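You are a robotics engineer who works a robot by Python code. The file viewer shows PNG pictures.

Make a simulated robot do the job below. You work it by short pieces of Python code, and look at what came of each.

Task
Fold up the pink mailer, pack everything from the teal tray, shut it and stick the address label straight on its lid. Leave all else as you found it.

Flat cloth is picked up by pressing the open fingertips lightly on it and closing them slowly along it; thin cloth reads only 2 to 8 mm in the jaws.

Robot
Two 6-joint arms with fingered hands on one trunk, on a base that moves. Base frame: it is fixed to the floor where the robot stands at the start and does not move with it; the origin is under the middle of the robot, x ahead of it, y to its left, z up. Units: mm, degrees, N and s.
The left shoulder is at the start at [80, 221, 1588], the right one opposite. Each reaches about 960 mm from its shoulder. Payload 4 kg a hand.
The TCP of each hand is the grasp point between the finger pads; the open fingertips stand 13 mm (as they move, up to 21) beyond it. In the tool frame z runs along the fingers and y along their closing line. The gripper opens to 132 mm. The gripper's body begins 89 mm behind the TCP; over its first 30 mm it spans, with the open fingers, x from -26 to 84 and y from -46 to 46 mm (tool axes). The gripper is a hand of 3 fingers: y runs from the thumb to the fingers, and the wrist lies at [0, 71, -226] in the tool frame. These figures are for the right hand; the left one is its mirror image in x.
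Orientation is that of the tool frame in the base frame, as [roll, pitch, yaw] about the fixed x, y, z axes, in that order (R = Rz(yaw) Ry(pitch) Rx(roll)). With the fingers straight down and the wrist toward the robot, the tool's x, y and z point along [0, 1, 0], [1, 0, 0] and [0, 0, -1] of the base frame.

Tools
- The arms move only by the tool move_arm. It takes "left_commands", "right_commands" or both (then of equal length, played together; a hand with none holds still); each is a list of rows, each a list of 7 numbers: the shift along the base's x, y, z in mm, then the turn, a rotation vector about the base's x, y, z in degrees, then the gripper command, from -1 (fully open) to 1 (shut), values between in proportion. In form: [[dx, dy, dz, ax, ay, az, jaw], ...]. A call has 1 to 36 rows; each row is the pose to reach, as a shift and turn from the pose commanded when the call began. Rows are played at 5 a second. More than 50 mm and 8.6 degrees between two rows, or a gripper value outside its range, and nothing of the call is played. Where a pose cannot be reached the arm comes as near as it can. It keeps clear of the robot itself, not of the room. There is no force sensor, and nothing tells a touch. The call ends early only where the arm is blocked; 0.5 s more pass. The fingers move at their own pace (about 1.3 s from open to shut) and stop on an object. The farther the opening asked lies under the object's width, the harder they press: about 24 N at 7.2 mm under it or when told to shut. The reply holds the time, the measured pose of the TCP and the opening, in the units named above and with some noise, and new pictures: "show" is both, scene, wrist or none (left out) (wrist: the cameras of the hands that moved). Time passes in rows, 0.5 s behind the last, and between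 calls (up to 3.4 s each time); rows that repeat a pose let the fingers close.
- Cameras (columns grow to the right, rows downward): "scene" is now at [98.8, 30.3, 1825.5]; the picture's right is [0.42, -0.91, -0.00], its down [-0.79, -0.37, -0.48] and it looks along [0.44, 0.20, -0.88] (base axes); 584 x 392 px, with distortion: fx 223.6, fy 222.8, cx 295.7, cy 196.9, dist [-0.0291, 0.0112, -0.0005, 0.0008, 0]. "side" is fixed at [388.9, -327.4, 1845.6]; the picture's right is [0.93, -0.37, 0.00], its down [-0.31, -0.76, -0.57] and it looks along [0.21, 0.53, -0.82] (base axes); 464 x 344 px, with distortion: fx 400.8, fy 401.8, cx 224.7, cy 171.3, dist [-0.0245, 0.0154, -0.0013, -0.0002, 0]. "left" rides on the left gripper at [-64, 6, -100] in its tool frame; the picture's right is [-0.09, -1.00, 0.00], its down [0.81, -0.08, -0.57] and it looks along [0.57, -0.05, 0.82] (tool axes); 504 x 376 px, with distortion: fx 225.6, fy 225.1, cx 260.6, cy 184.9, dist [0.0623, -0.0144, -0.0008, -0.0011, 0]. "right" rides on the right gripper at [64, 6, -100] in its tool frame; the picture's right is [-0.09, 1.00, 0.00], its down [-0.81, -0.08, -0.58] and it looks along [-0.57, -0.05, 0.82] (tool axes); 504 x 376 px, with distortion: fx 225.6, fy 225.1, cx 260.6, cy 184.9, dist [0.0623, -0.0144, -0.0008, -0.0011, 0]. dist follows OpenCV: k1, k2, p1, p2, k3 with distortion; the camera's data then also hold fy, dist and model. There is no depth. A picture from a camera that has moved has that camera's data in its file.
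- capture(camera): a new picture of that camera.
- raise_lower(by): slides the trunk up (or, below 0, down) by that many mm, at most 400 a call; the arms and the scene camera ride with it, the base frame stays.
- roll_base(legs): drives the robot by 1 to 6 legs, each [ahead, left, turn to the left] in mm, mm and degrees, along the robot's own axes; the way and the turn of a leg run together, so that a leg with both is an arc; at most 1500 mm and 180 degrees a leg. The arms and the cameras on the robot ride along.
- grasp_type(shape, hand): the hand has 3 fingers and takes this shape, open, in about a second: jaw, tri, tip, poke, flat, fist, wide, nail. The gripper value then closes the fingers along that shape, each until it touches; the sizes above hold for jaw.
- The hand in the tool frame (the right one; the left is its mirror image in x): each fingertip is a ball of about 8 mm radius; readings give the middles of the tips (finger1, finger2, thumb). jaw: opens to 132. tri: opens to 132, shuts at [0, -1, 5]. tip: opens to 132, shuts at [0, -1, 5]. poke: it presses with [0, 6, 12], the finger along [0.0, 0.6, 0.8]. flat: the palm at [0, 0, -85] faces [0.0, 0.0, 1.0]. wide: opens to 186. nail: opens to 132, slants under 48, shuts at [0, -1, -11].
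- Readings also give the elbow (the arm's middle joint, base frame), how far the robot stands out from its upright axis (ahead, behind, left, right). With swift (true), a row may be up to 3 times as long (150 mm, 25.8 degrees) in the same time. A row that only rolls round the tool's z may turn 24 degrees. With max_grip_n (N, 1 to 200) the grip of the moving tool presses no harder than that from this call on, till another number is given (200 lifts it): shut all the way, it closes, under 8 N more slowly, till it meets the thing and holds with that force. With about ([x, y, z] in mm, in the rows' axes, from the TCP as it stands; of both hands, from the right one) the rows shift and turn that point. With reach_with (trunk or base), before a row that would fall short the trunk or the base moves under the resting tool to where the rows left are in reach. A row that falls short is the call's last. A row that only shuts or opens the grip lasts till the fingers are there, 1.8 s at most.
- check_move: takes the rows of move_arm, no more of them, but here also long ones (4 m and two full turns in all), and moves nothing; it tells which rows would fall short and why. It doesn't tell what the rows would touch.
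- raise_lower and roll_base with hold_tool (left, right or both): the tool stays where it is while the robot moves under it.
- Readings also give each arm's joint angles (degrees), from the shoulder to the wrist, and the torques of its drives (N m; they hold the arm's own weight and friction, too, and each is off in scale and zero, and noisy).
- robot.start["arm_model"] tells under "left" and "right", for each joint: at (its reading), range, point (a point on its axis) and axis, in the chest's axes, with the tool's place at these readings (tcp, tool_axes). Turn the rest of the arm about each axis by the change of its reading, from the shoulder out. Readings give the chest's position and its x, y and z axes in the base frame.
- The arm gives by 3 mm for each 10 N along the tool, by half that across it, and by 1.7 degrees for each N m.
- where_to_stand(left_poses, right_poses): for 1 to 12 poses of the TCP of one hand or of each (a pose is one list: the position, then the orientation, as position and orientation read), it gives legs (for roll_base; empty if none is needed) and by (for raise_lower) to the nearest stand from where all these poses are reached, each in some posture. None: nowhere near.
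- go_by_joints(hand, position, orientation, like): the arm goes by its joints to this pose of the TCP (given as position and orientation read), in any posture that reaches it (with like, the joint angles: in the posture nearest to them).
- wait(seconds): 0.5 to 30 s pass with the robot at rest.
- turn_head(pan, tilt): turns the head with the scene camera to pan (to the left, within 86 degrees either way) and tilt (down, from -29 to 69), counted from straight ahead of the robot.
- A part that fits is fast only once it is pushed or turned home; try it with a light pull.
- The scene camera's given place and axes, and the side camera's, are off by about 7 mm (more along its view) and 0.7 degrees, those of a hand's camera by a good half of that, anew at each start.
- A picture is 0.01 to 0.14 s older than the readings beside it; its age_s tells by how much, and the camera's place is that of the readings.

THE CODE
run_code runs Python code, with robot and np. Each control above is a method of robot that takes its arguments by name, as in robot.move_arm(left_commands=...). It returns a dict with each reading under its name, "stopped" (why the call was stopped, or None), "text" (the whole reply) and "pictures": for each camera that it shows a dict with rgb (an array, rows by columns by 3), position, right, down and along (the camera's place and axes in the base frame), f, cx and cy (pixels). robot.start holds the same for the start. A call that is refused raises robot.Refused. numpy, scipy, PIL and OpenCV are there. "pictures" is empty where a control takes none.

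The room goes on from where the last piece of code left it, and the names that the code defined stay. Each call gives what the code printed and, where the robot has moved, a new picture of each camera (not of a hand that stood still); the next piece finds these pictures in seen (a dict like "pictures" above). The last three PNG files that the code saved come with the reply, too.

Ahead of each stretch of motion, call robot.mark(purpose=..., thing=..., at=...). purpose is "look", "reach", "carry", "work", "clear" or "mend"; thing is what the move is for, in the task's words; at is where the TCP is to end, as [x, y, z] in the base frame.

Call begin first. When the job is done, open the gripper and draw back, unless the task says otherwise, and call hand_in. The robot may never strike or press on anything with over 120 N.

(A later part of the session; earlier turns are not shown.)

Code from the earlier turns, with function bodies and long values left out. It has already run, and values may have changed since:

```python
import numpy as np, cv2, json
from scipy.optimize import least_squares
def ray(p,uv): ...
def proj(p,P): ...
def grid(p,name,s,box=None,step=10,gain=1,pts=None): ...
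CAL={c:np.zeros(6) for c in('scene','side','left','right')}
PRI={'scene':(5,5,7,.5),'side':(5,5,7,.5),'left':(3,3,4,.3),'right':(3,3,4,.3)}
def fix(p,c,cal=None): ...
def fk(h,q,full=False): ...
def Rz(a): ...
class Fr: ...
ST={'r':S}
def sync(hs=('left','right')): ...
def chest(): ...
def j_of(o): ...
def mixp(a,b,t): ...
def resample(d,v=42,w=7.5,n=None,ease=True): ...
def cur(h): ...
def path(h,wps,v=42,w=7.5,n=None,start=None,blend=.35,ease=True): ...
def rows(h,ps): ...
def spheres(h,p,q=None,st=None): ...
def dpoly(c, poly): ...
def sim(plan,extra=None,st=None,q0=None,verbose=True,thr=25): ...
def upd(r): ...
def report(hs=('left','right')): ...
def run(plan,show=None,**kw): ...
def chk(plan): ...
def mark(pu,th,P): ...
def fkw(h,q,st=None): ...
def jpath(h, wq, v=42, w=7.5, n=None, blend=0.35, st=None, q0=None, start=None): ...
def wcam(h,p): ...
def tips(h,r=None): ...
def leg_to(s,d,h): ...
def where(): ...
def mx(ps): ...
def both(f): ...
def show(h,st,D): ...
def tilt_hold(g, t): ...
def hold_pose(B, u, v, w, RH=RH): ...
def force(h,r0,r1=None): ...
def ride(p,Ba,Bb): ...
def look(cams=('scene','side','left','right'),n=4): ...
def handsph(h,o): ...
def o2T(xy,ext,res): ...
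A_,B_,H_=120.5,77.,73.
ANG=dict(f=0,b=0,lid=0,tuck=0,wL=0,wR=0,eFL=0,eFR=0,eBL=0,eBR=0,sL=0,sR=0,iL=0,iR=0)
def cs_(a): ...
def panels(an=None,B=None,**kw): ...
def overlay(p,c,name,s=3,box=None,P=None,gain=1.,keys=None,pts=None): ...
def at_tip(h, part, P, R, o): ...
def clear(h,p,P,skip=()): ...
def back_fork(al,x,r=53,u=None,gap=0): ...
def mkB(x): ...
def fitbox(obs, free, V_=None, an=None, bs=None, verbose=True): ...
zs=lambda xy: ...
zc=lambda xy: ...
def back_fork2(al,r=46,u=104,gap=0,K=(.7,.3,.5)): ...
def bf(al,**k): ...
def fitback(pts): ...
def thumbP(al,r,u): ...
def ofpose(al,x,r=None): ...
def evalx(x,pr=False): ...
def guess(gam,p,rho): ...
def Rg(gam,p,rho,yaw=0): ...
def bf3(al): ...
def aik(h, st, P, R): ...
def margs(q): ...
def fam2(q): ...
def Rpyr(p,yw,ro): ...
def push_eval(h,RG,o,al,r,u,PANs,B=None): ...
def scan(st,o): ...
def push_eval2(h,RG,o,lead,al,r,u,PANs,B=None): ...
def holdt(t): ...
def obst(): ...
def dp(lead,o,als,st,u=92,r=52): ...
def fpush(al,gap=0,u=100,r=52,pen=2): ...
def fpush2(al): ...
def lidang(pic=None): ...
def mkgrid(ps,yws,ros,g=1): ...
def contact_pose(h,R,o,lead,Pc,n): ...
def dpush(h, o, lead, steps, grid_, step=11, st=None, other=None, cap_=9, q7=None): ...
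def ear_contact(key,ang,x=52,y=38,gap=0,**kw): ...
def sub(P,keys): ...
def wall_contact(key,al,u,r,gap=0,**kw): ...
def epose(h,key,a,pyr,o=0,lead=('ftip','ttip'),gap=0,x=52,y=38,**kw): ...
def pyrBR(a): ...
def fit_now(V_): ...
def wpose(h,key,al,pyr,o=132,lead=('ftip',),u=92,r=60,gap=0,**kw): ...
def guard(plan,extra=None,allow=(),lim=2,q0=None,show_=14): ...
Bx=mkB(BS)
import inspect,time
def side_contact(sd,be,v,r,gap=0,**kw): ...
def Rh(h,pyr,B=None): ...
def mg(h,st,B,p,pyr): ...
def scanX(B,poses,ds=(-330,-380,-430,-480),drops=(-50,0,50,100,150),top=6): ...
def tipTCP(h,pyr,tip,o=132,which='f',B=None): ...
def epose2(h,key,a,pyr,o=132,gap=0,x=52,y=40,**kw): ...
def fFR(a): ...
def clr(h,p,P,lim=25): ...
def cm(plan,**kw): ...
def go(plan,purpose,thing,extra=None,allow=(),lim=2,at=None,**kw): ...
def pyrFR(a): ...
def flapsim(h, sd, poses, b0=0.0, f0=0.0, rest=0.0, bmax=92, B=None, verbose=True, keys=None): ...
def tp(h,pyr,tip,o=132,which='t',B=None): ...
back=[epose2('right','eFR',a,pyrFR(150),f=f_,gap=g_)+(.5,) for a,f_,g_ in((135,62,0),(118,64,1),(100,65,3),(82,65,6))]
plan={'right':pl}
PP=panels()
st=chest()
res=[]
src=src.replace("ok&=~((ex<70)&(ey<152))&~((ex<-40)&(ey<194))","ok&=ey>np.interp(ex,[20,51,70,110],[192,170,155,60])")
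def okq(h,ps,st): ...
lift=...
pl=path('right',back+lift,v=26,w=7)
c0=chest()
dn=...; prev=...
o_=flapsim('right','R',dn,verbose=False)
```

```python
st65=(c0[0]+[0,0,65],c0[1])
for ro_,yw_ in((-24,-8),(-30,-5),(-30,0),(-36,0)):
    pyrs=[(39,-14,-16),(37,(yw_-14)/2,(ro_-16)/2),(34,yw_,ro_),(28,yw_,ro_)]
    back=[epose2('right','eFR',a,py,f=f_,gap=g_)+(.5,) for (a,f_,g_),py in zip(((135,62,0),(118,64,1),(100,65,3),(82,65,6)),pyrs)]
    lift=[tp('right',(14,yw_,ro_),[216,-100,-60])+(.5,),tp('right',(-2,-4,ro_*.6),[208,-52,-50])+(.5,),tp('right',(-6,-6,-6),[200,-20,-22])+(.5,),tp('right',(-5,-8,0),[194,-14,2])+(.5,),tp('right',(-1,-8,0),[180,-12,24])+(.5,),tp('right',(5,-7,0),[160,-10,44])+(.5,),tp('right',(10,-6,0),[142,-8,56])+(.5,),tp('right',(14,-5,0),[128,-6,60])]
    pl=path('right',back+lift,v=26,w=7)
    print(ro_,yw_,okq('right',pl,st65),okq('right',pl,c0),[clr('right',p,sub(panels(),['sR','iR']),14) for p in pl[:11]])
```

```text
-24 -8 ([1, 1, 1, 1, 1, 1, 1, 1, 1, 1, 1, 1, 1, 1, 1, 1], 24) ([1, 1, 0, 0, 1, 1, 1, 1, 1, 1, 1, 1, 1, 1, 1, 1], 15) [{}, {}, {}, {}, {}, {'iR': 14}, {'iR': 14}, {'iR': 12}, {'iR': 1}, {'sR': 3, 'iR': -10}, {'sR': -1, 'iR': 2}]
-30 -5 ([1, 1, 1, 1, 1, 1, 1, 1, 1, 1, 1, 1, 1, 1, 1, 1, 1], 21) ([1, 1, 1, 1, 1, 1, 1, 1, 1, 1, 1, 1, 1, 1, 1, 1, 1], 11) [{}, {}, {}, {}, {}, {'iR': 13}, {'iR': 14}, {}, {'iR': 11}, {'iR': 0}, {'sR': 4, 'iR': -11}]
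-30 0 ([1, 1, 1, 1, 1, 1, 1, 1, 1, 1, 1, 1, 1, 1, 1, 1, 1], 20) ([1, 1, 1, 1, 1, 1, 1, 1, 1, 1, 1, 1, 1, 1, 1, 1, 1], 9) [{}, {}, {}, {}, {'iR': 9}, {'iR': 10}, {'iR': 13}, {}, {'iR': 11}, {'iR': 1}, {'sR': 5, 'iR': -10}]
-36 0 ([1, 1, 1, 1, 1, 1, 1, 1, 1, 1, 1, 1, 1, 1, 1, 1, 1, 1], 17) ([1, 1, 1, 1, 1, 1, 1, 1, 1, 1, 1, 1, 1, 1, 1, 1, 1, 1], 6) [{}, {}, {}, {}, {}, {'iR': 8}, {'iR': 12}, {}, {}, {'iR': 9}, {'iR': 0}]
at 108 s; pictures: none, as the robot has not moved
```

```python
ro_,yw_=-29,-6
pyrs=[(39,-14,-17),(37,(yw_-14)/2,(ro_-18)/2),(34,yw_,ro_),(28,yw_,ro_)]
back=[epose2('right','eFR',a,py,f=f_,gap=g_)+(.5,) for (a,f_,g_),py in zip(((135,62,0),(118,64,1),(100,65,3),(82,65,6)),pyrs)]
lift=[tp('right',(14,yw_,ro_),[216,-102,-61])+(.5,),tp('right',(-2,-4,ro_*.6),[209,-54,-52])+(.5,),tp('right',(-6,-6,-6),[200,-20,-24])+(.5,),tp('right',(-5,-8,0),[194,-14,2])+(.5,),tp('right',(-1,-8,0),[180,-12,24])+(.5,),tp('right',(5,-7,0),[160,-10,44])+(.5,),tp('right',(10,-6,0),[142,-8,56])+(.5,),tp('right',(14,-5,0),[129,-6,60])]
pl=path('right',back+lift,v=22,w=6.5); plan={'right':pl}
PP=panels(); r0=ST['r']
go(plan,'work','pink mailer right side wall',{k:v for k,v in PP.items() if k not in('sR','tR','iR','eFR')},show='none')
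V=look(); print(force('right',r0)[0].round(1), Bx.inv(tips('right')).round(1))
P=panels(sR=90,eFR=90,eBR=90)
overlay(V['scene'],'scene','a.png',9,(300,190,420,290),P,1.3,keys=['f','eFR','eBR','base','sR','iR'])
overlay(V['right'],'right','b.png',2,None,P,1.3,keys=['f','eFR','base','eBR','sR','iR','b'])
overlay(V['side'],'side','c.png',4,(180,170,464,344),P)
```

```text
right 18 rows, margin [ 69.  43.  36. 112.  12.  62.] end [ 14. -13. 111.  36. -93. -80.] | 
   hand-hand 61@0
right T [ 19.   49.  950.5] err [ 1.3  0.1 -2.6] rot 0.5 open 131.4 q [ 15. -13. 112.  36. -94. -80.]
[-7.4 12.6  1.2] [[ 93.7 -13.2 201.3]
 [ 94.6  10.2 200.8]
 [131.5  -5.3  57.3]]
at 113 s; pictures: scene, right, side, a.png, b.png, c.png
```

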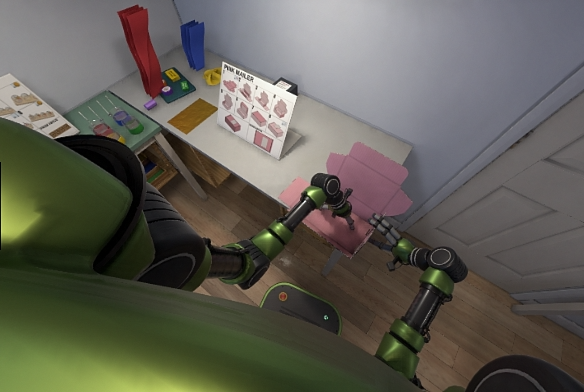

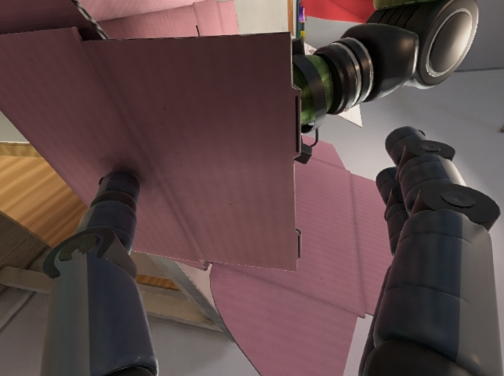

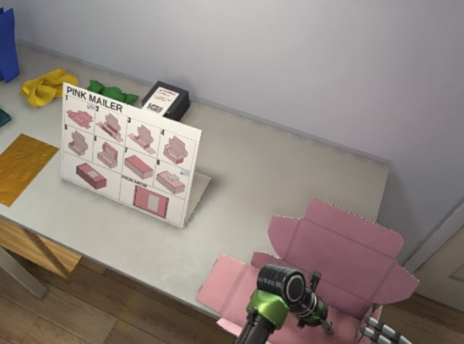

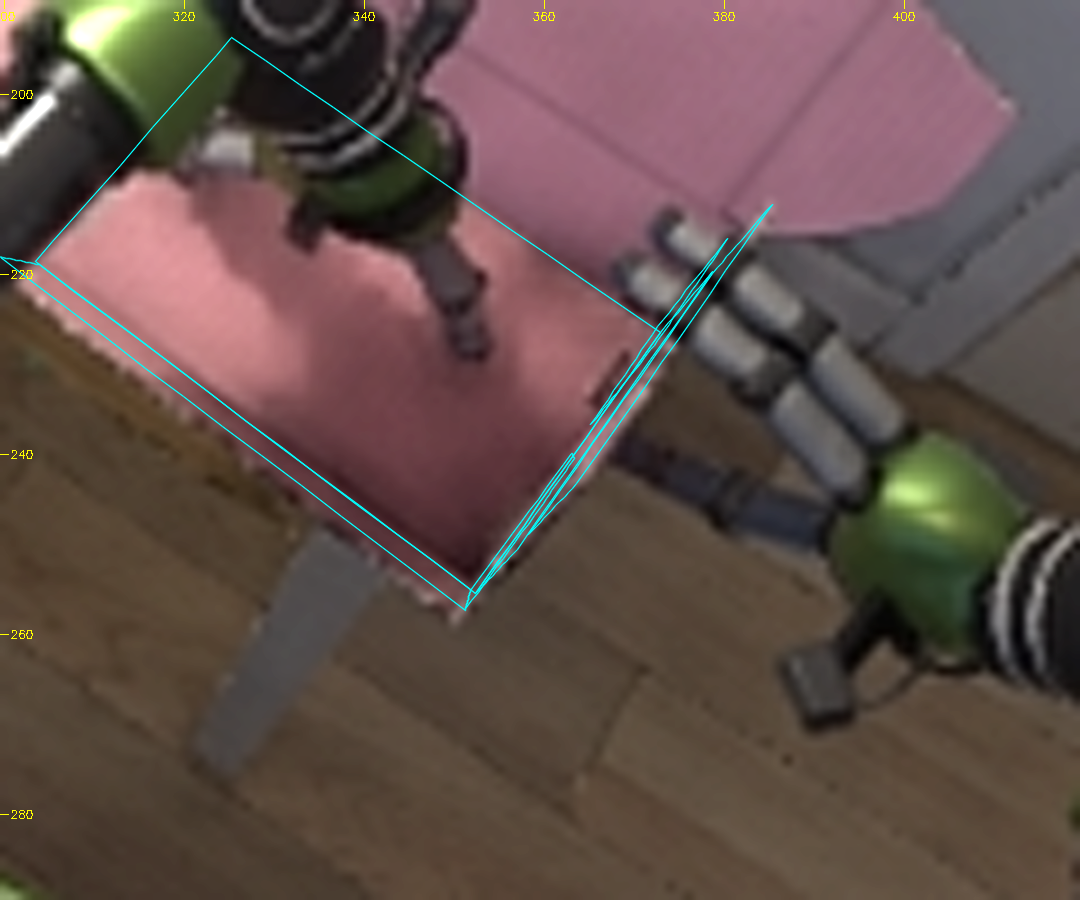

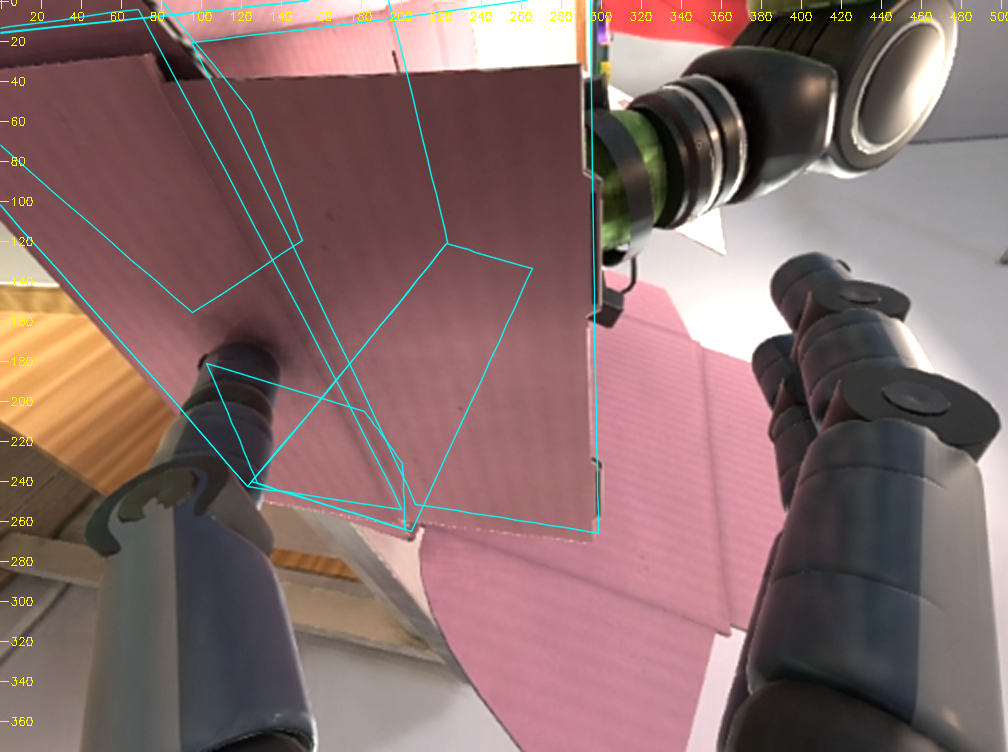

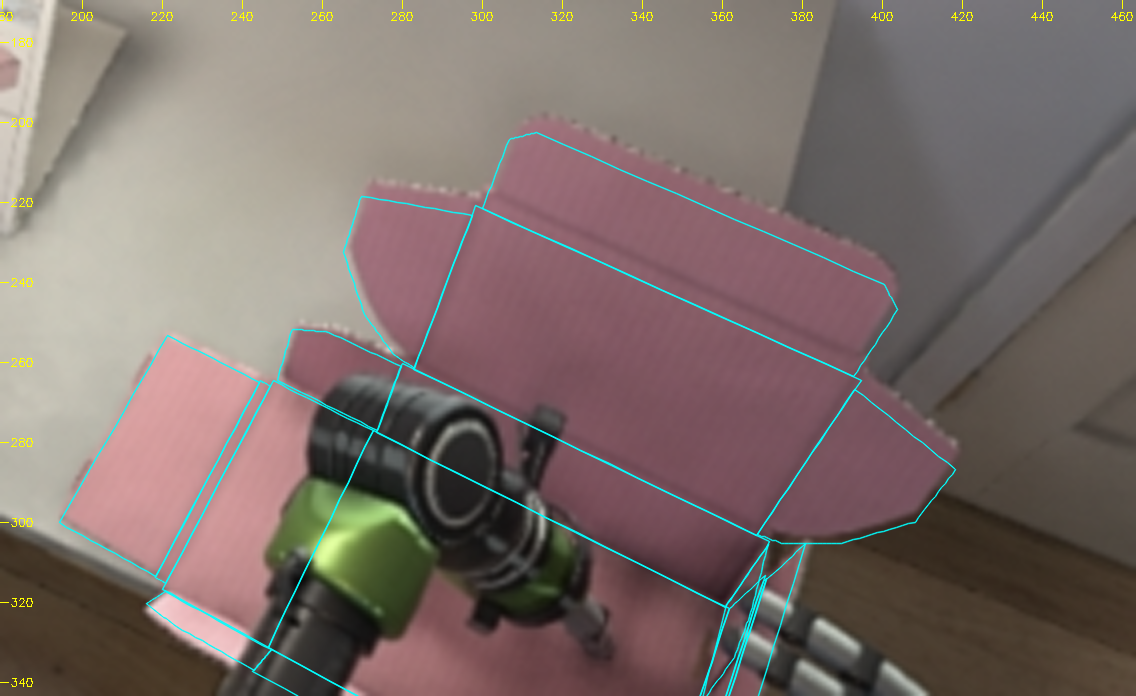

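```python
print({k:np.round(v,2) for k,v in CAL.items()},PRI)
q=fix(V['right'],'right'); print(proj(q,tips('right')).round(1))
grid(V['right'],'a.png',5,(60,10,320,290),20,1.7)
grid(V['right'],'b.png',8,(360,110,460,230),10,2.2)
VR1=dict(V); SR1=ST['r']
```

```text
{'scene': array([ 2.4,  2.5, -9.4, -0.8,  0.5,  0.6]), 'side': array([2.8, 2.2, 7.7, 0.4, 0.4, 0.3]), 'left': array([-1.4,  2.1, -4. , -0.1,  0.2,  0. ]), 'right': array([ 0.,  0., -0., -0.,  0., -0.])} {'scene': (5, 5, 7, 0.5), 'side': (5, 5, 7, 0.5), 'left': (3, 3, 4, 0.3), 'right': (3, 3, 4, 0.3)}
[[408.7 137.4]
 [394.6 177.1]
 [118.3 181.9]]
at 113 s; pictures: a.png, b.png
```

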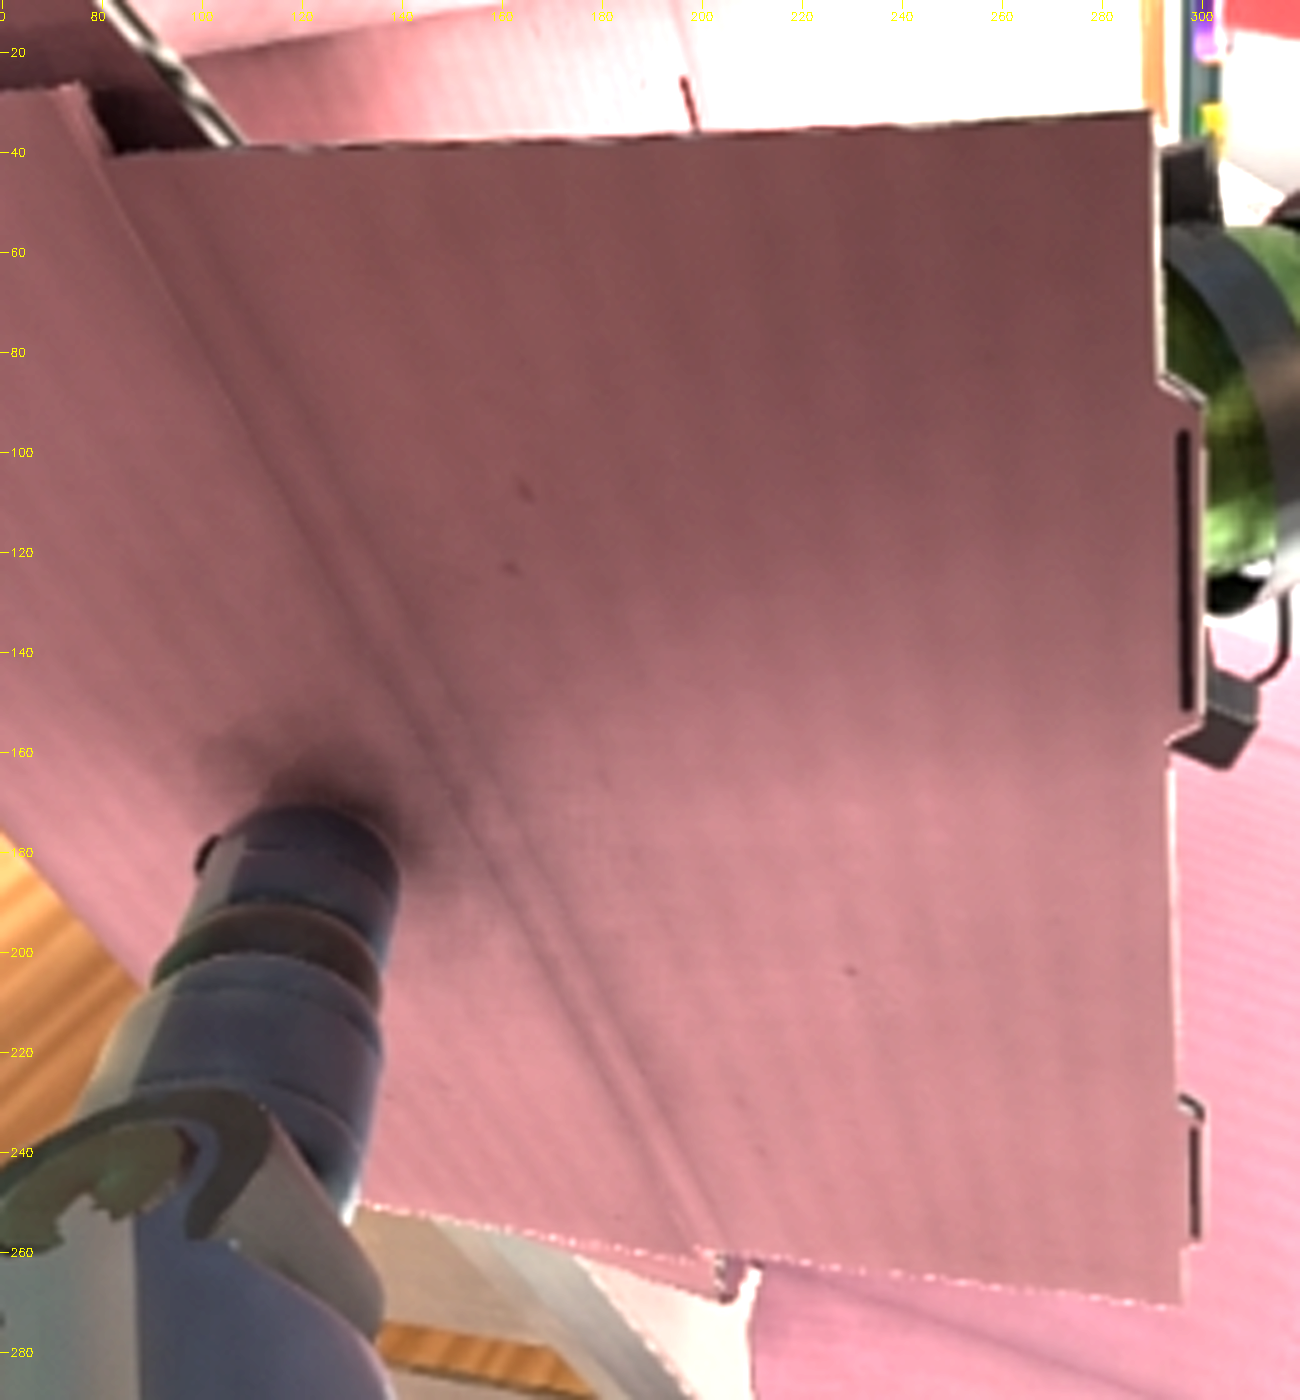

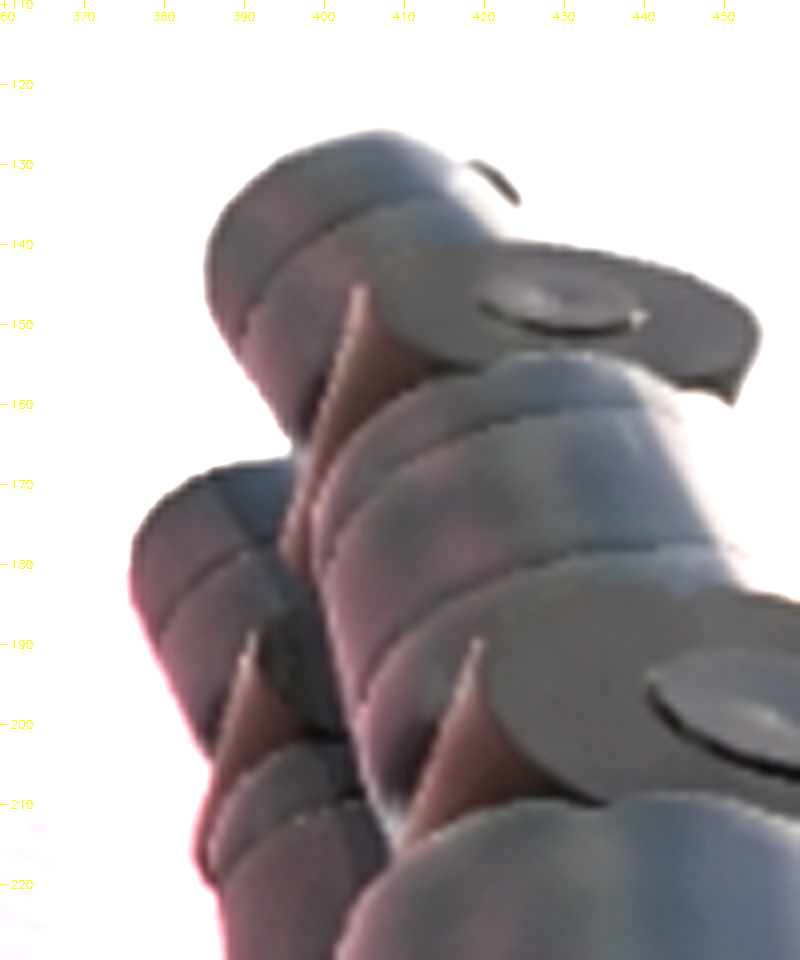

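```python
T3=tips('right',SR1); obsT=np.array([[404,144],[392,183],[120,188.]])
def res(x):
    cal=dict(CAL); cal['right']=x[:6]; q=fix(VR1['right'],'right',cal); be,fi,Li,hw,Hs,du,dv=x[6:]
    r=list(((proj(q,T3)-obsT)/1.5).ravel())
    def pt(l,v,out=1.5):
        o=np.array([A_+du,dv+v,1.5]); 
        for ln,a in((Hs,be),(7.5,be+fi/2),(99,be+fi)):
            c,s=cs_(a); e=np.array([c,0,s]); n=np.array([s,0,-c]); m=min(l,ln); o=o+e*m; l-=m
            if l<=1e-6: return Bx.p(o+n*out)
    L=Hs+7.5+Li
    for X,uv in((pt(Hs,-77),(75,27)),(pt(Hs,77),(204,270)),(pt(Hs+1,-hw),(82,41)),(pt(Hs+1,hw),(199,259.5)),(pt(L,-hw),(289.5,32)),(pt(L,hw),(296,271))):
        r+=list((proj(q,X[None])[0]-uv)/1.2)
    tt=Bx.inv(T3[2]); r.append(((tt[0]-A_-du)*cs_(be)[1]-(tt[2]-1.5)*cs_(be)[0]-8.8)/.8)
    return np.r_[r,x[:6]/[3,3,4,.3,.3,.3],(Li-70)/3,(hw-72)/3,(Hs-73)/2,du/2,dv/3,fi/10]
o=least_squares(res,[0,0,0,0,0,0,88,0,70,72,73,0,0]); print(o.x.round(1),np.abs(o.fun).max().round(1),o.fun.round(1))
CAL['right']=o.x[:6]
q=fix(VR1['right'],'right'); be=o.x[6]; n_=Bx.R@np.array([cs_(be+o.x[7])[1],0,-cs_(be+o.x[7])[0]]); o_=Bx.p([A_+o.x[11]+77*cs_(be)[0]+1.5,0,78])
for uv in((291,85),(293,159),(300,90),(300,155),(295,229),(296,259)):
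    v=ray(q,uv)[0]; print(uv,Bx.inv(q['position']+v*((o_-q['position'])@n_)/(v@n_)).round(1))
```

```text
[-1.  -3.2 -2.  -0.1  0.5 -0.2 87.3  5.7 66.  71.7 75.5 -0.   3. ] 4.1 [ 0.8  0.9 -0.4  0.1 -0.3 -0.8 -1.9  0.5 -2.7 -4.1  2.8  4.   0.9  1.8  0.  -3.7 -0.9  1.5 -0.5 -0.3 -1.1 -0.5 -0.3  1.7 -0.7 -1.3 -0.1  1.2 -0.   1.   0.6]
(291, 85) [121.8 -52.7 150.5]
(293, 159) [121.8 -22.  150.8]
(300, 90) [121.6 -50.9 153.6]
(300, 155) [121.6 -24.1 153.8]
(295, 229) [121.8  26.3 151.1]
(296, 259) [121.8  57.3 151.3]
at 113 s; pictures: none, as the robot has not moved
```

```python
def res(x):
    cal=dict(CAL); cal['right']=x[:6]; q=fix(VR1['right'],'right',cal); be,fi,Li,hw,Hs,du,dv,ho=x[6:]
    r=list(((proj(q,T3)-obsT)/1.5).ravel())
    def pt(l,v,out=1.5):
        o=np.array([A_+du,dv+v,1.5]); 
        for ln,a in((Hs,be),(7.5,be+fi/2),(99,be+fi)):
            c,s=cs_(a); e=np.array([c,0,s]); n=np.array([s,0,-c]); m=min(l,ln); o=o+e*m; l-=m
            if l<=1e-6: return Bx.p(o+n*out)
    L=Hs+7.5+Li
    for X,uv in((pt(Hs,-ho),(75,27)),(pt(Hs,ho),(200,262)),(pt(Hs,-hw),(82,41)),(pt(L,-hw),(289.5,32)),(pt(L,hw),(296,271))):
        r+=list((proj(q,X[None])[0]-uv)/1.2)
    tt=Bx.inv(T3[2]); r.append(((tt[0]-A_-du)*cs_(be)[1]-(tt[2]-1.5)*cs_(be)[0]-8.8)/.8)
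    return np.r_[r,x[:6]/[3,3,4,.3,.3,.3],(Li-70)/3,(hw-72)/5,(Hs-73)/2,du/2,dv/3,fi/10,(ho-77)/5]
o=least_squares(res,[0,0,0,0,0,0,88,0,70,72,73,0,0,77]); print(o.x.round(1),np.abs(o.fun).max().round(1),o.fun.round(1))
CAL['right']=o.x[:6]
q=fix(VR1['right'],'right'); be=o.x[6]; n_=Bx.R@np.array([cs_(be+o.x[7])[1],0,-cs_(be+o.x[7])[0]]); o_=Bx.p([A_+o.x[11]+77*cs_(be)[0]+1.5,0,78])
for uv in((291,85),(293,159),(300,90),(300,155),(295,229),(296,259)):
    v=ray(q,uv)[0]; print(uv,Bx.inv(q['position']+v*((o_-q['position'])@n_)/(v@n_)).round(1))
```

```text
[-0.9 -3.2 -2.4 -0.2  0.5 -0.3 88.9  1.7 67.6 70.5 74.   0.7  1.7 75.8] 3.5 [ 0.6  0.8 -0.6 -0.1  0.2 -1.2 -1.   0.3 -0.6 -1.   1.4  3.5  0.1 -3.  -1.   1.2  0.5 -0.3 -1.1 -0.6 -0.7  1.6 -1.  -0.8 -0.3  0.5  0.4  0.6  0.2 -0.2]
(291, 85) [123.6 -53.3 150.7]
(293, 159) [123.6 -23.1 151. ]
(300, 90) [123.5 -51.5 153.8]
(300, 155) [123.5 -25.2 154. ]
(295, 229) [123.6  24.5 151.4]
(296, 259) [123.6  55.1 151.6]
at 113 s; pictures: none, as the robot has not moved
```

```python
SHP={'left':'jaw','right':'jaw'}
def chain(o):
    t=min(o/132.,1); ch=np.array([[32,-90],[45+11*t,-46-4*t],[31+35*t,-14-6*t],[8.3+66*t,5]])
    if o>132:
        d=ch[3]-ch[0]; a=np.arcsin((8.3+o/2-32)/np.linalg.norm(d))-np.arctan2(d[0],d[1]); c,s=np.cos(a),np.sin(a); ch=ch[0]+(ch-ch[0])@np.array([[c,-s],[s,c]])
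    return ch
def handsph(h,o):
    if SHP[h]=='wide': o=o*186/132
    sg=1 if h=='right' else -1; out=[]; ch=chain(o)
    for x,s,nm in((12,1,'f'),(-12,1,'f'),(0,-1,'t')):
        for i in range(3):
            for a in(0,.25,.5,.75):
                p=ch[i]+(ch[i+1]-ch[i])*a; out.append((x,s*p[0],p[1],10.5-i,nm+'link'))
        out.append((x,s*ch[3][0],ch[3][1],8,nm+'tip'))
    for y in(-20,0,20): out+=[(0,y,-112,28,'palm')]
    out+=[(0,12,-150,45,'body'),(0,35,-180,40,'body'),(sg*70,6,-106,17,'cam'),(sg*42,6,-118,10,'cam'),(0,71,-226,62,'wrist')]
    return np.array([o_[:3] for o_ in out],float),np.array([o_[3] for o_ in out],float),[o_[4] for o_ in out]
print(chain(186).round(1))
def Vpose(u,w,p=38,v=-3,jaw=-1,tz=-12,B=None):
    B=B or Bx; R=Rh('left',(p,0,90),B); return (B.p([u,v,w])-R@np.array([0,0,tz]),R,jaw)
for up_ in(40,55,65,80):
    st_=(c0[0]+[0,0,up_],c0[1]); print(up_,okq('left',[Vpose(-215,60),Vpose(-205,24),Vpose(-160,28),Vpose(-110,40)],st_),okq('right',[tp('right',(p_,0,0),t_,o_) for p_,t_,o_ in((2,[183,-10,14],132),(45,[130,0,52],60),(70,[130,0,30],10))],st_))
```

```text
[[ 32.  -90. ]
 [ 67.1 -59.2]
 [ 85.8 -33.7]
 [101.3 -12.5]]
40 ([1, 1, 1, 1], 21) ([1, 1, 1], 10)
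55 ([1, 1, 1, 1], 24) ([1, 1, 1], 12)
65 ([1, 1, 1, 1], 26) ([1, 1, 1], 14)
80 ([1, 1, 1, 1], 30) ([1, 1, 1], 16)
at 113 s; pictures: none, as the robot has not moved
```

```python
wp=[tp('right',(11,-5,0),[143,-6,54])+(.5,),tp('right',(7,-4,0),[162,-6,39])+(.5,),tp('right',(3,-3,0),[182,-6,15])]
plan={'right':path('right',wp,v=22,w=6)}
go(plan,'work','pink mailer right side wall',{k:v for k,v in panels().items() if k not in('sR','tR','iR','eFR','eBR')})
mark('clear','pink mailer base',cur('left')[0]+[0,0,70])
r=upd(robot.raise_lower(by=70,hold_tool='right')); print(r['stopped']); report(); sync(['left'])
r=upd(robot.grasp_type(shape='wide',hand='left')); SHP['left']='wide'; print(r['left_fingertips'],r['left_opening'],r['chest position']); report()
V=look(); ANG.update(sR=28,f=63,b=70,eFR=86)
overlay(V['scene'],'scene','a.png',7,zc[1] if isinstance(zc,tuple) else (265,140,425,290),None,1.2)
overlay(V['right'],'right','b.png',2,None,None,1.3,keys=['f','eFR','base','eBR','sR','iR','b'])
overlay(V['left'],'left','c.png',2,None,None,1.0,keys=['f','eFL','base','eBL','sL','b','eFR','eBR'])
```

```text
right 6 rows, margin [ 76.  53.  37. 118.  20.  70.] end [  31.   -9.   94.   46.  -95. -102.] | 
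   hand-hand 80@0
right T [ 84.1  42.5 909.4] err [-0.3  1.2  0.1] rot 0.2 open 130.1 q [  31.  -10.   94.   46.  -95. -102.]
None
left T [-117.    74.7  898.4] err [ 0.1 -1.2 68.5] rot 0.3 open 132.0 q [-18.   5.  89.  39. -85.  90.]
right T [ 84.2  42.4 909. ] err [-0.3  1.  -0.3] rot 0.3 open 130.1 q [  31.   -6.   79.   46.  -87. -111.]
[[-12.0, 100.5, -12.4], [12.8, 102.0, -12.1], [0.5, -102.1, -14.4]] 184.6 [402.6, -558.1, 1506.7]
left T [-117.3   74.8  898.6] err [-0.2  0.3  0.2] rot 0.0 open 184.6 q [-18.   5.  89.  39. -85.  90.]
right T [ 84.2  42.5 909.2] err [-0.2  1.1 -0.1] rot 0.2 open 130.1 q [  31.   -6.   79.   46.  -87. -111.]
at 118 s; pictures: scene, right, left, side, a.png, b.png, c.png
```

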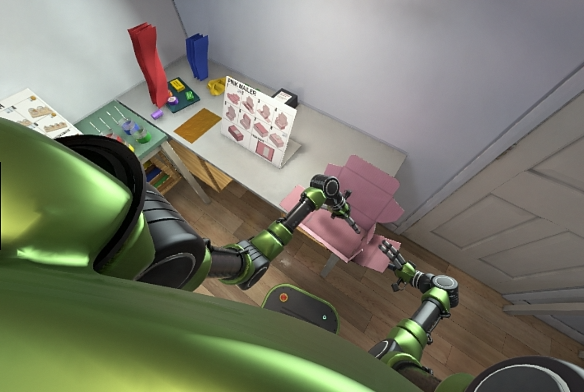

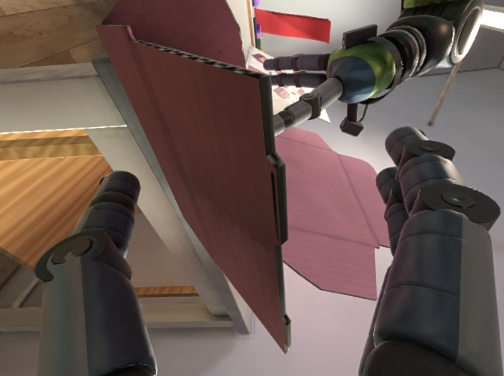

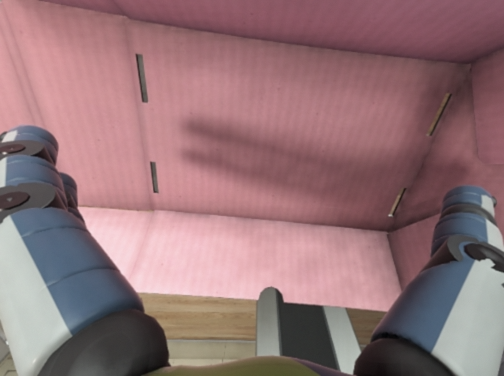

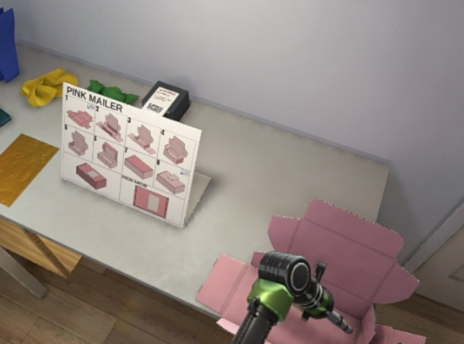

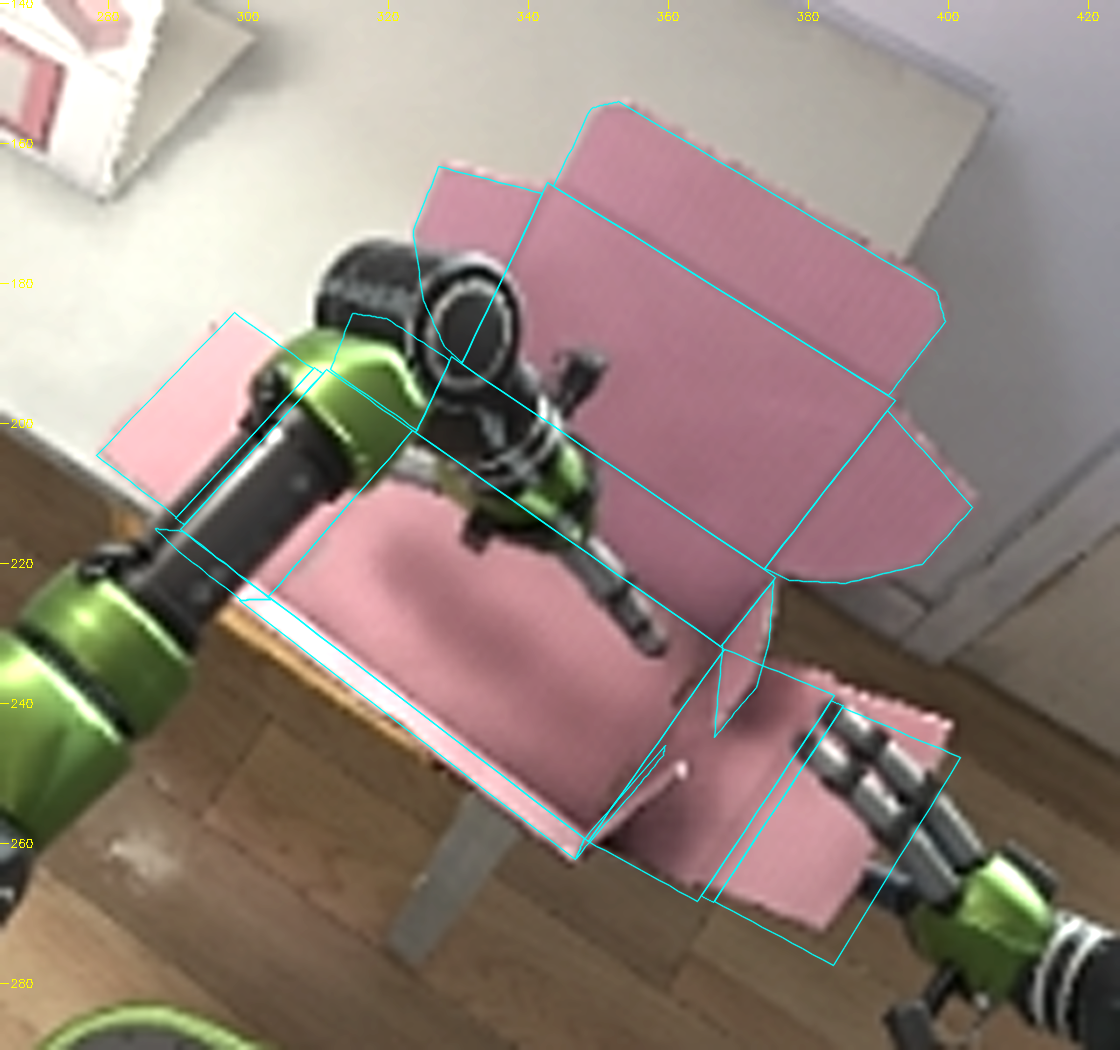

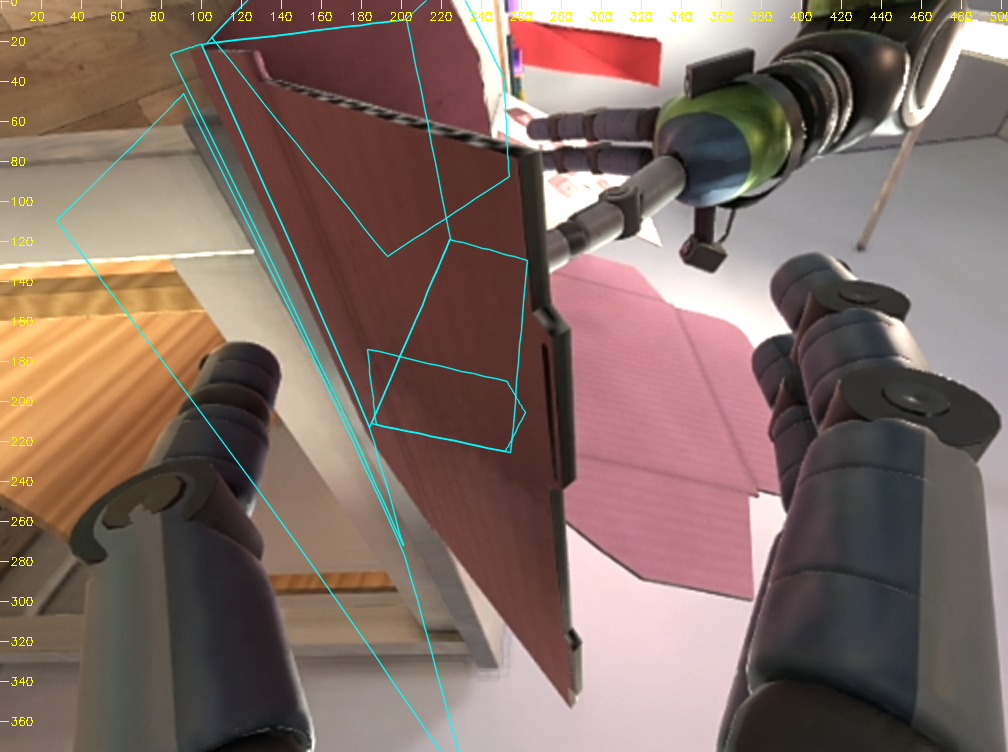

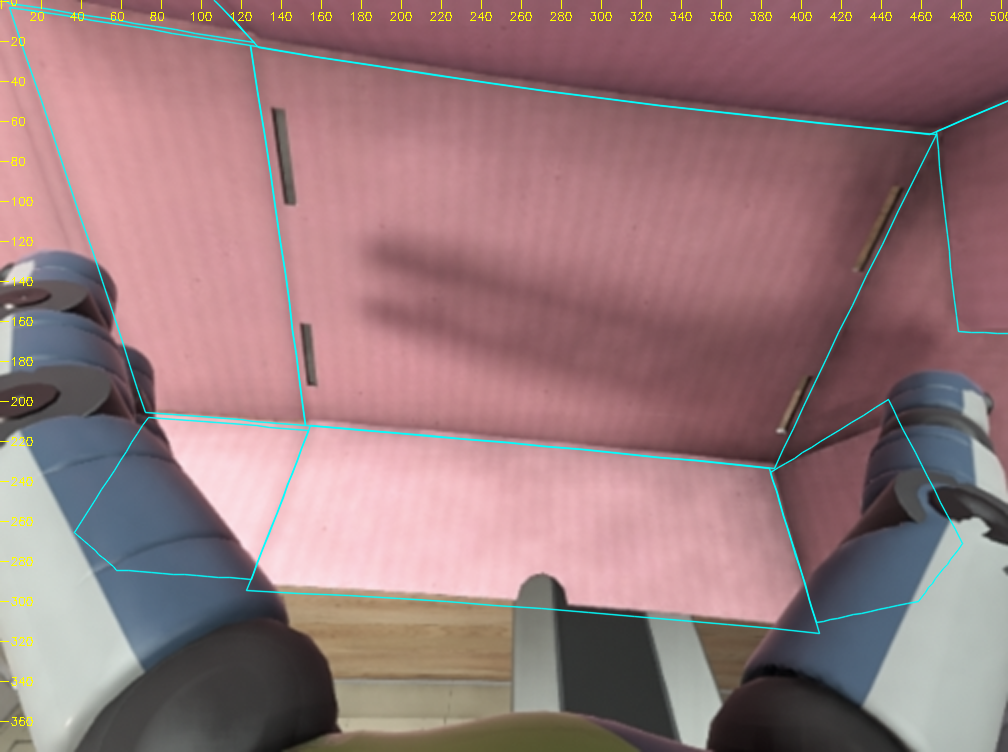

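```python
src_p=inspect.getsource(panels).replace("(('s',H_,77,0),('t',7.5,73,an['i'+sd]/2),('i',70,72,an['i'+sd]/2))","(('s',H_+.7,76.5,0),('t',7.5,70,an['i'+sd]/2),('i',68.3,71.5,an['i'+sd]/2))").replace("h=H_+(1 if k=='f' else 0)","h=H_-(1 if k=='f' else 0)")
exec(src_p)
grid(V['scene'],'a.png',14,(335,212,410,282),10,1.5)
ob=[('right','iR',3,(262,76)),('right','iR',2,(287,352)),('right','sR',3,(128,26)),('right','sR',0,(97,25)),('scene','iR',3,(382.3,272.3)),('scene','iR',2,(400.5,242.5)),
('scene','eFR',1,(362.2,249.3)),('left','f',(2,3),(200,296)),('left','f',(2,3),(380,309.5)),('scene','f',2,(346.5,262.3))]
a0=dict(ANG); a0.update(sR=42,eFR=72)
an,bs=fitbox(ob,['f','eFR','sR','iR'],an=a0)
overlay(V['side'],'side','b.png',4,(180,170,464,344),panels(an))
```

```text
{'f': '62.6±2.9', 'eFR': '73.0±3.1', 'sR': '38.1±1.4', 'iR': '3.9±3.2'} rms 0.41 max 1.0
at 118 s; pictures: a.png, b.png
```

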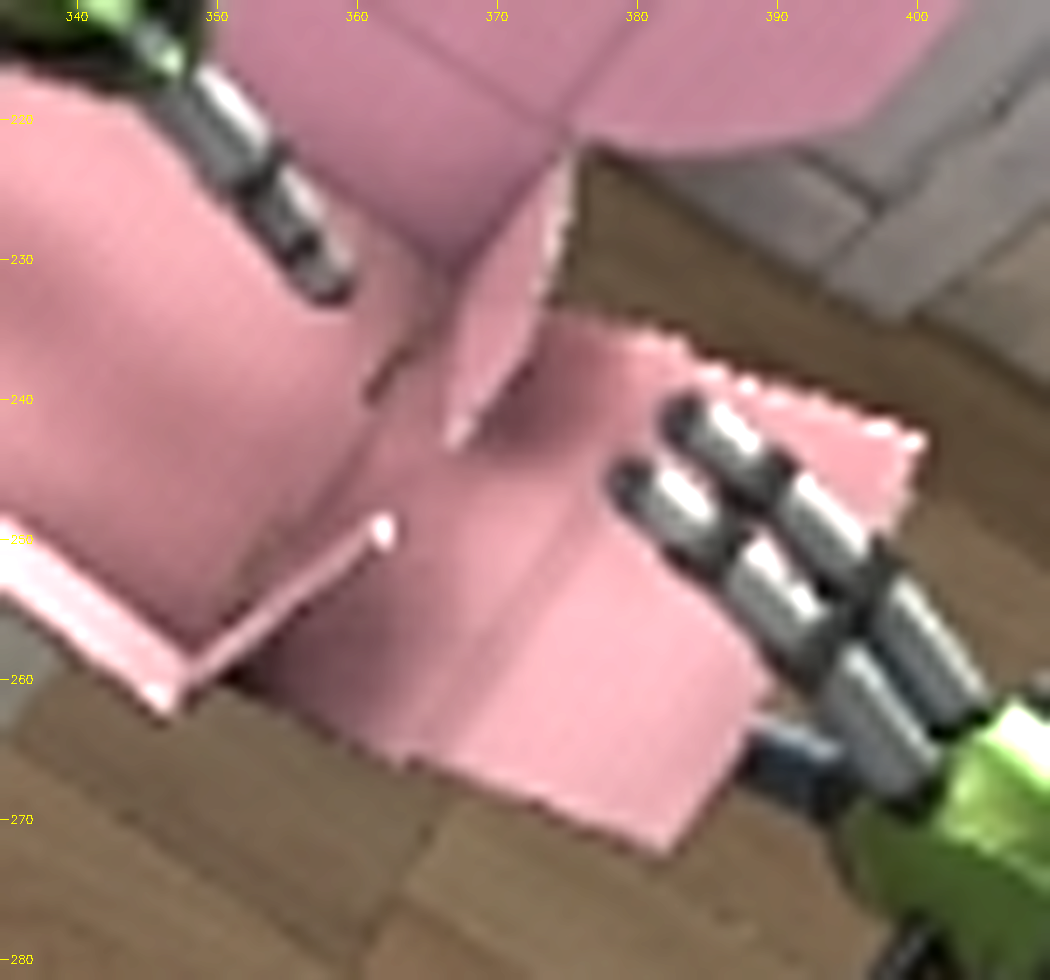

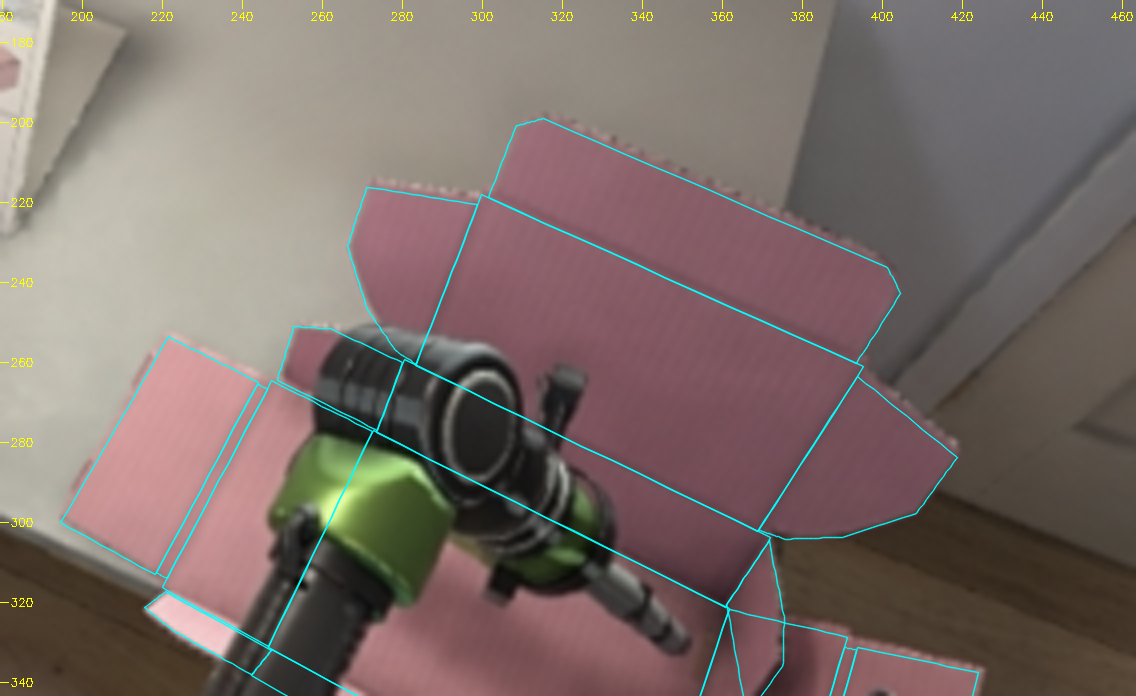

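```python
ANG.update(f=62.5,b=69,eFR=73,sR=38,iR=4)
def Vpose(u,w,p=38,v=-3.5,jaw=-1,yw=2,B=None):
    # u,w: mid of the open tips
    B=B or Bx; R=B.R@Rz(-yw)@B.R.T@Rh('left',(p,0,90),B); return (B.p([u,v,w])-R@np.array([0,0,-13.]),R,jaw)
def vt(p,o=186):
    y,z=chain(o)[3]; return Bx.inv(p[0]+np.array([[12,y,z],[-12,y,z],[0,-y,z-1.5]])@p[1].T).round(1)
print(vt(Vpose(-122,30)),vt(Vpose(-122,30),169))
pre=Vpose(-226,25); hi=Vpose(-222,92,p=48); c=cur('left'); c=(c[0],c[1],-1)
mid=mixp(c,hi,.45); mid=(mid[0]+[0,0,32],mid[1],-1)
plA=path('left',[mid+(.5,),hi+(.45,),pre],v=40,w=8,start=c)
guard({'left':plA},panels()); print(cm({'left':plA})[:160])
ent=[Vpose(-200,24),Vpose(-160,26),Vpose(-122,30)]
Rr=[tp('right',(2,-3,0),[176,-5,22])+(.5,),tp('right',(0,-2,0),[156,-3,34])+(.5,),tp('right',(-2,-1,0),[141,-2,46])+(.5,),tp('right',(-3,0,0),[129.5,0,52])]
plB={'left':path('left',ent,start=pre,n=9),'right':path('right',Rr,n=9)}
for a,b in zip(plB['left'],plB['right']): print(vt(a)[2],Bx.inv(b[0]+b[1]@[0,-74.3,5]).round())
guard({'left':plA+plB['left'],'right':[cur('right')]*len(plA)+plB['right']},sub(panels(),['base','sL','iL','lid','wL','wR','tuck','b','f']))
print(cm({'left':plA+plB['left'],'right':[cur('right')]*len(plA)+plB['right']})[:160])
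```

```text
[[-117.7 -105.    39.1]
 [-132.5 -104.5   20.2]
 [-119.2   97.8   30.6]] [[-112.1  -96.7   34.9]
 [-126.8  -96.2   16. ]
 [-114.1   89.1   26.4]]
left 16 rows, margin [84. 72. 29. 96. 29. 30.] end [ 23.  27.  31.  68. -70. 127.] | table/cam 10@15, wL/ttip 13@11
   hand-hand 108@0
every row is in reach
left fingertips at the last pose, as now bent (base frame): [[439.0, -54.0, 835.0], [447.0, -66.0, 854.0], [604.0, 65.0, 846.0]]
[-215.7   97.8   25.3] [179.  -6.  18.]
[-202.1   97.8   24.8] [173.  -5.  24.]
[-188.5   97.8   25.1] [165.  -4.  28.]
[-174.9   97.8   25.7] [158.  -3.  33.]
[-161.3   97.8   26.5] [151.  -3.  38.]
[-147.7   97.8   27.6] [145.  -2.  43.]
[-134.1   97.8   29. ] [138.  -1.  48.]
[-124.    97.8   30.1] [132.  -0.  51.]
[-119.2   97.8   30.6] [130.  -0.  52.]
left 25 rows, margin [84. 72. 29. 95. 29. 30.] end [ 11.  12.  55.  69. -64. 140.] | b/tlink -2@24, b/ttip 1@24, f/flink -4@24, f/ftip -1@24, iL/cam 10@21, table/cam 9@17, wL/ttip 13@11
right 25 rows, margin [ 76.  60.  67. 112.  28.  61.] end [  24.   -5.   80.   52.  -87. -107.] | 
   hand-hand 108@0
   NOT OK [('left', ('b', 'ttip'), 1, 24), ('left', ('b', 'tlink'), -2, 24), ('left', ('f', 'flink'), -4, 24), ('left', ('f', 'ftip'), -1, 24)]
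every row is in reach
left fingertips at the last pose, as now bent (base frame): [[505.0, -134.0, 840.0], [514.0, -147.0, 859.0], [670.0, -16.0, 851.0]]
right
at 118 s; pictures: scene, side
```

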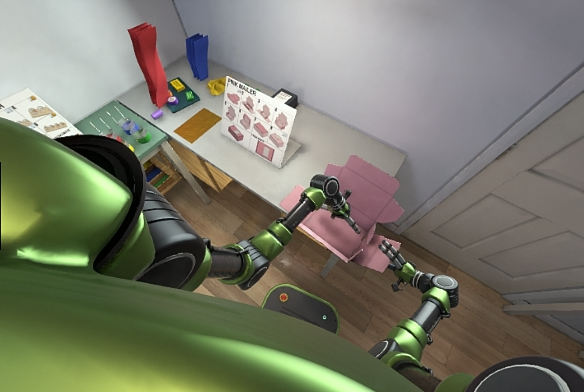

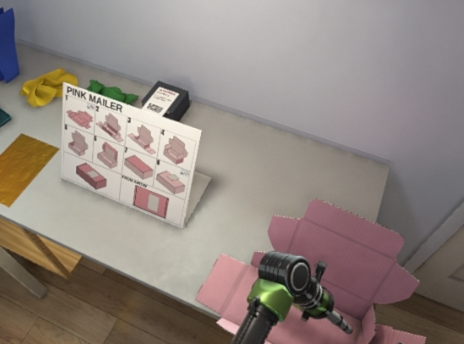

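```python
pre=Vpose(-228,25,41); hi=Vpose(-230,88,p=50)
mid=mixp(c,hi,.45); mid=(mid[0]+[0,0,34],mid[1],-1)
plA=path('left',[mid+(.5,),hi+(.45,),pre],v=40,w=8,start=c)
ent=[Vpose(-200,24,41),Vpose(-160,26,40),Vpose(-123,31,39)]
plB={'left':path('left',ent,start=pre,n=10),'right':path('right',Rr,n=10)}
assert guard({'left':plA},panels())
plan={'left':plA+plB['left'],'right':[cur('right')]*len(plA)+plB['right']}
r0=ST['r']
go(plan,'reach','pink mailer front and back walls',sub(panels(),['base','sL','iL','lid','wL','wR','tuck']),show='none')
V=look(); print(Bx.inv(tips('left')).round(1),Bx.inv(tips('right')).round(1))
P=panels(sR=90,iR=0,eFR=90,eBR=90,eFL=45,eBL=45,f=72,b=75)
overlay(V['scene'],'scene','a.png',7,(265,140,425,290),P,1.2)
overlay(V['side'],'side','b.png',4,(180,170,464,344),P)
overlay(V['left'],'left','c.png',2,None,P,1.0,keys=['f','eFL','base','eBL','sL','b','eFR','eBR'])
```

```text
left 15 rows, margin [85. 72. 36. 98. 29. 31.] end [ 22.  24.  38.  66. -70. 129.] | wL/ttip 13@10
   hand-hand 108@0
left 25 rows, margin [85. 72. 36. 96. 29. 31.] end [ 11.  11.  57.  68. -64. 141.] | wL/ttip 13@10
right 25 rows, margin [ 76.  60.  67. 112.  28.  61.] end [  24.   -5.   80.   52.  -87. -107.] | 
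   hand-hand 108@0
left T [-210.5   66.6  843. ] err [0.6 1.3 0.4] rot 0.5 open 185.4 q [ 12.  11.  58.  68. -64. 141.]
right T [ 41.1  50.9 945.1] err [-0.1 -0.3 -0.6] rot 0.5 open 131.3 q [  24.   -6.   81.   52.  -88. -107.]
[[-133.6 -102.5   21.5]
 [-119.6 -106.3   42. ]
 [-123.1  103.4   33.7]] [[138.1 -11.6 199.3]
 [136.8  11.8 199.1]
 [129.5  -1.4  51.6]]
at 123 s; pictures: scene, right, left, side, a.png, b.png, c.png
```

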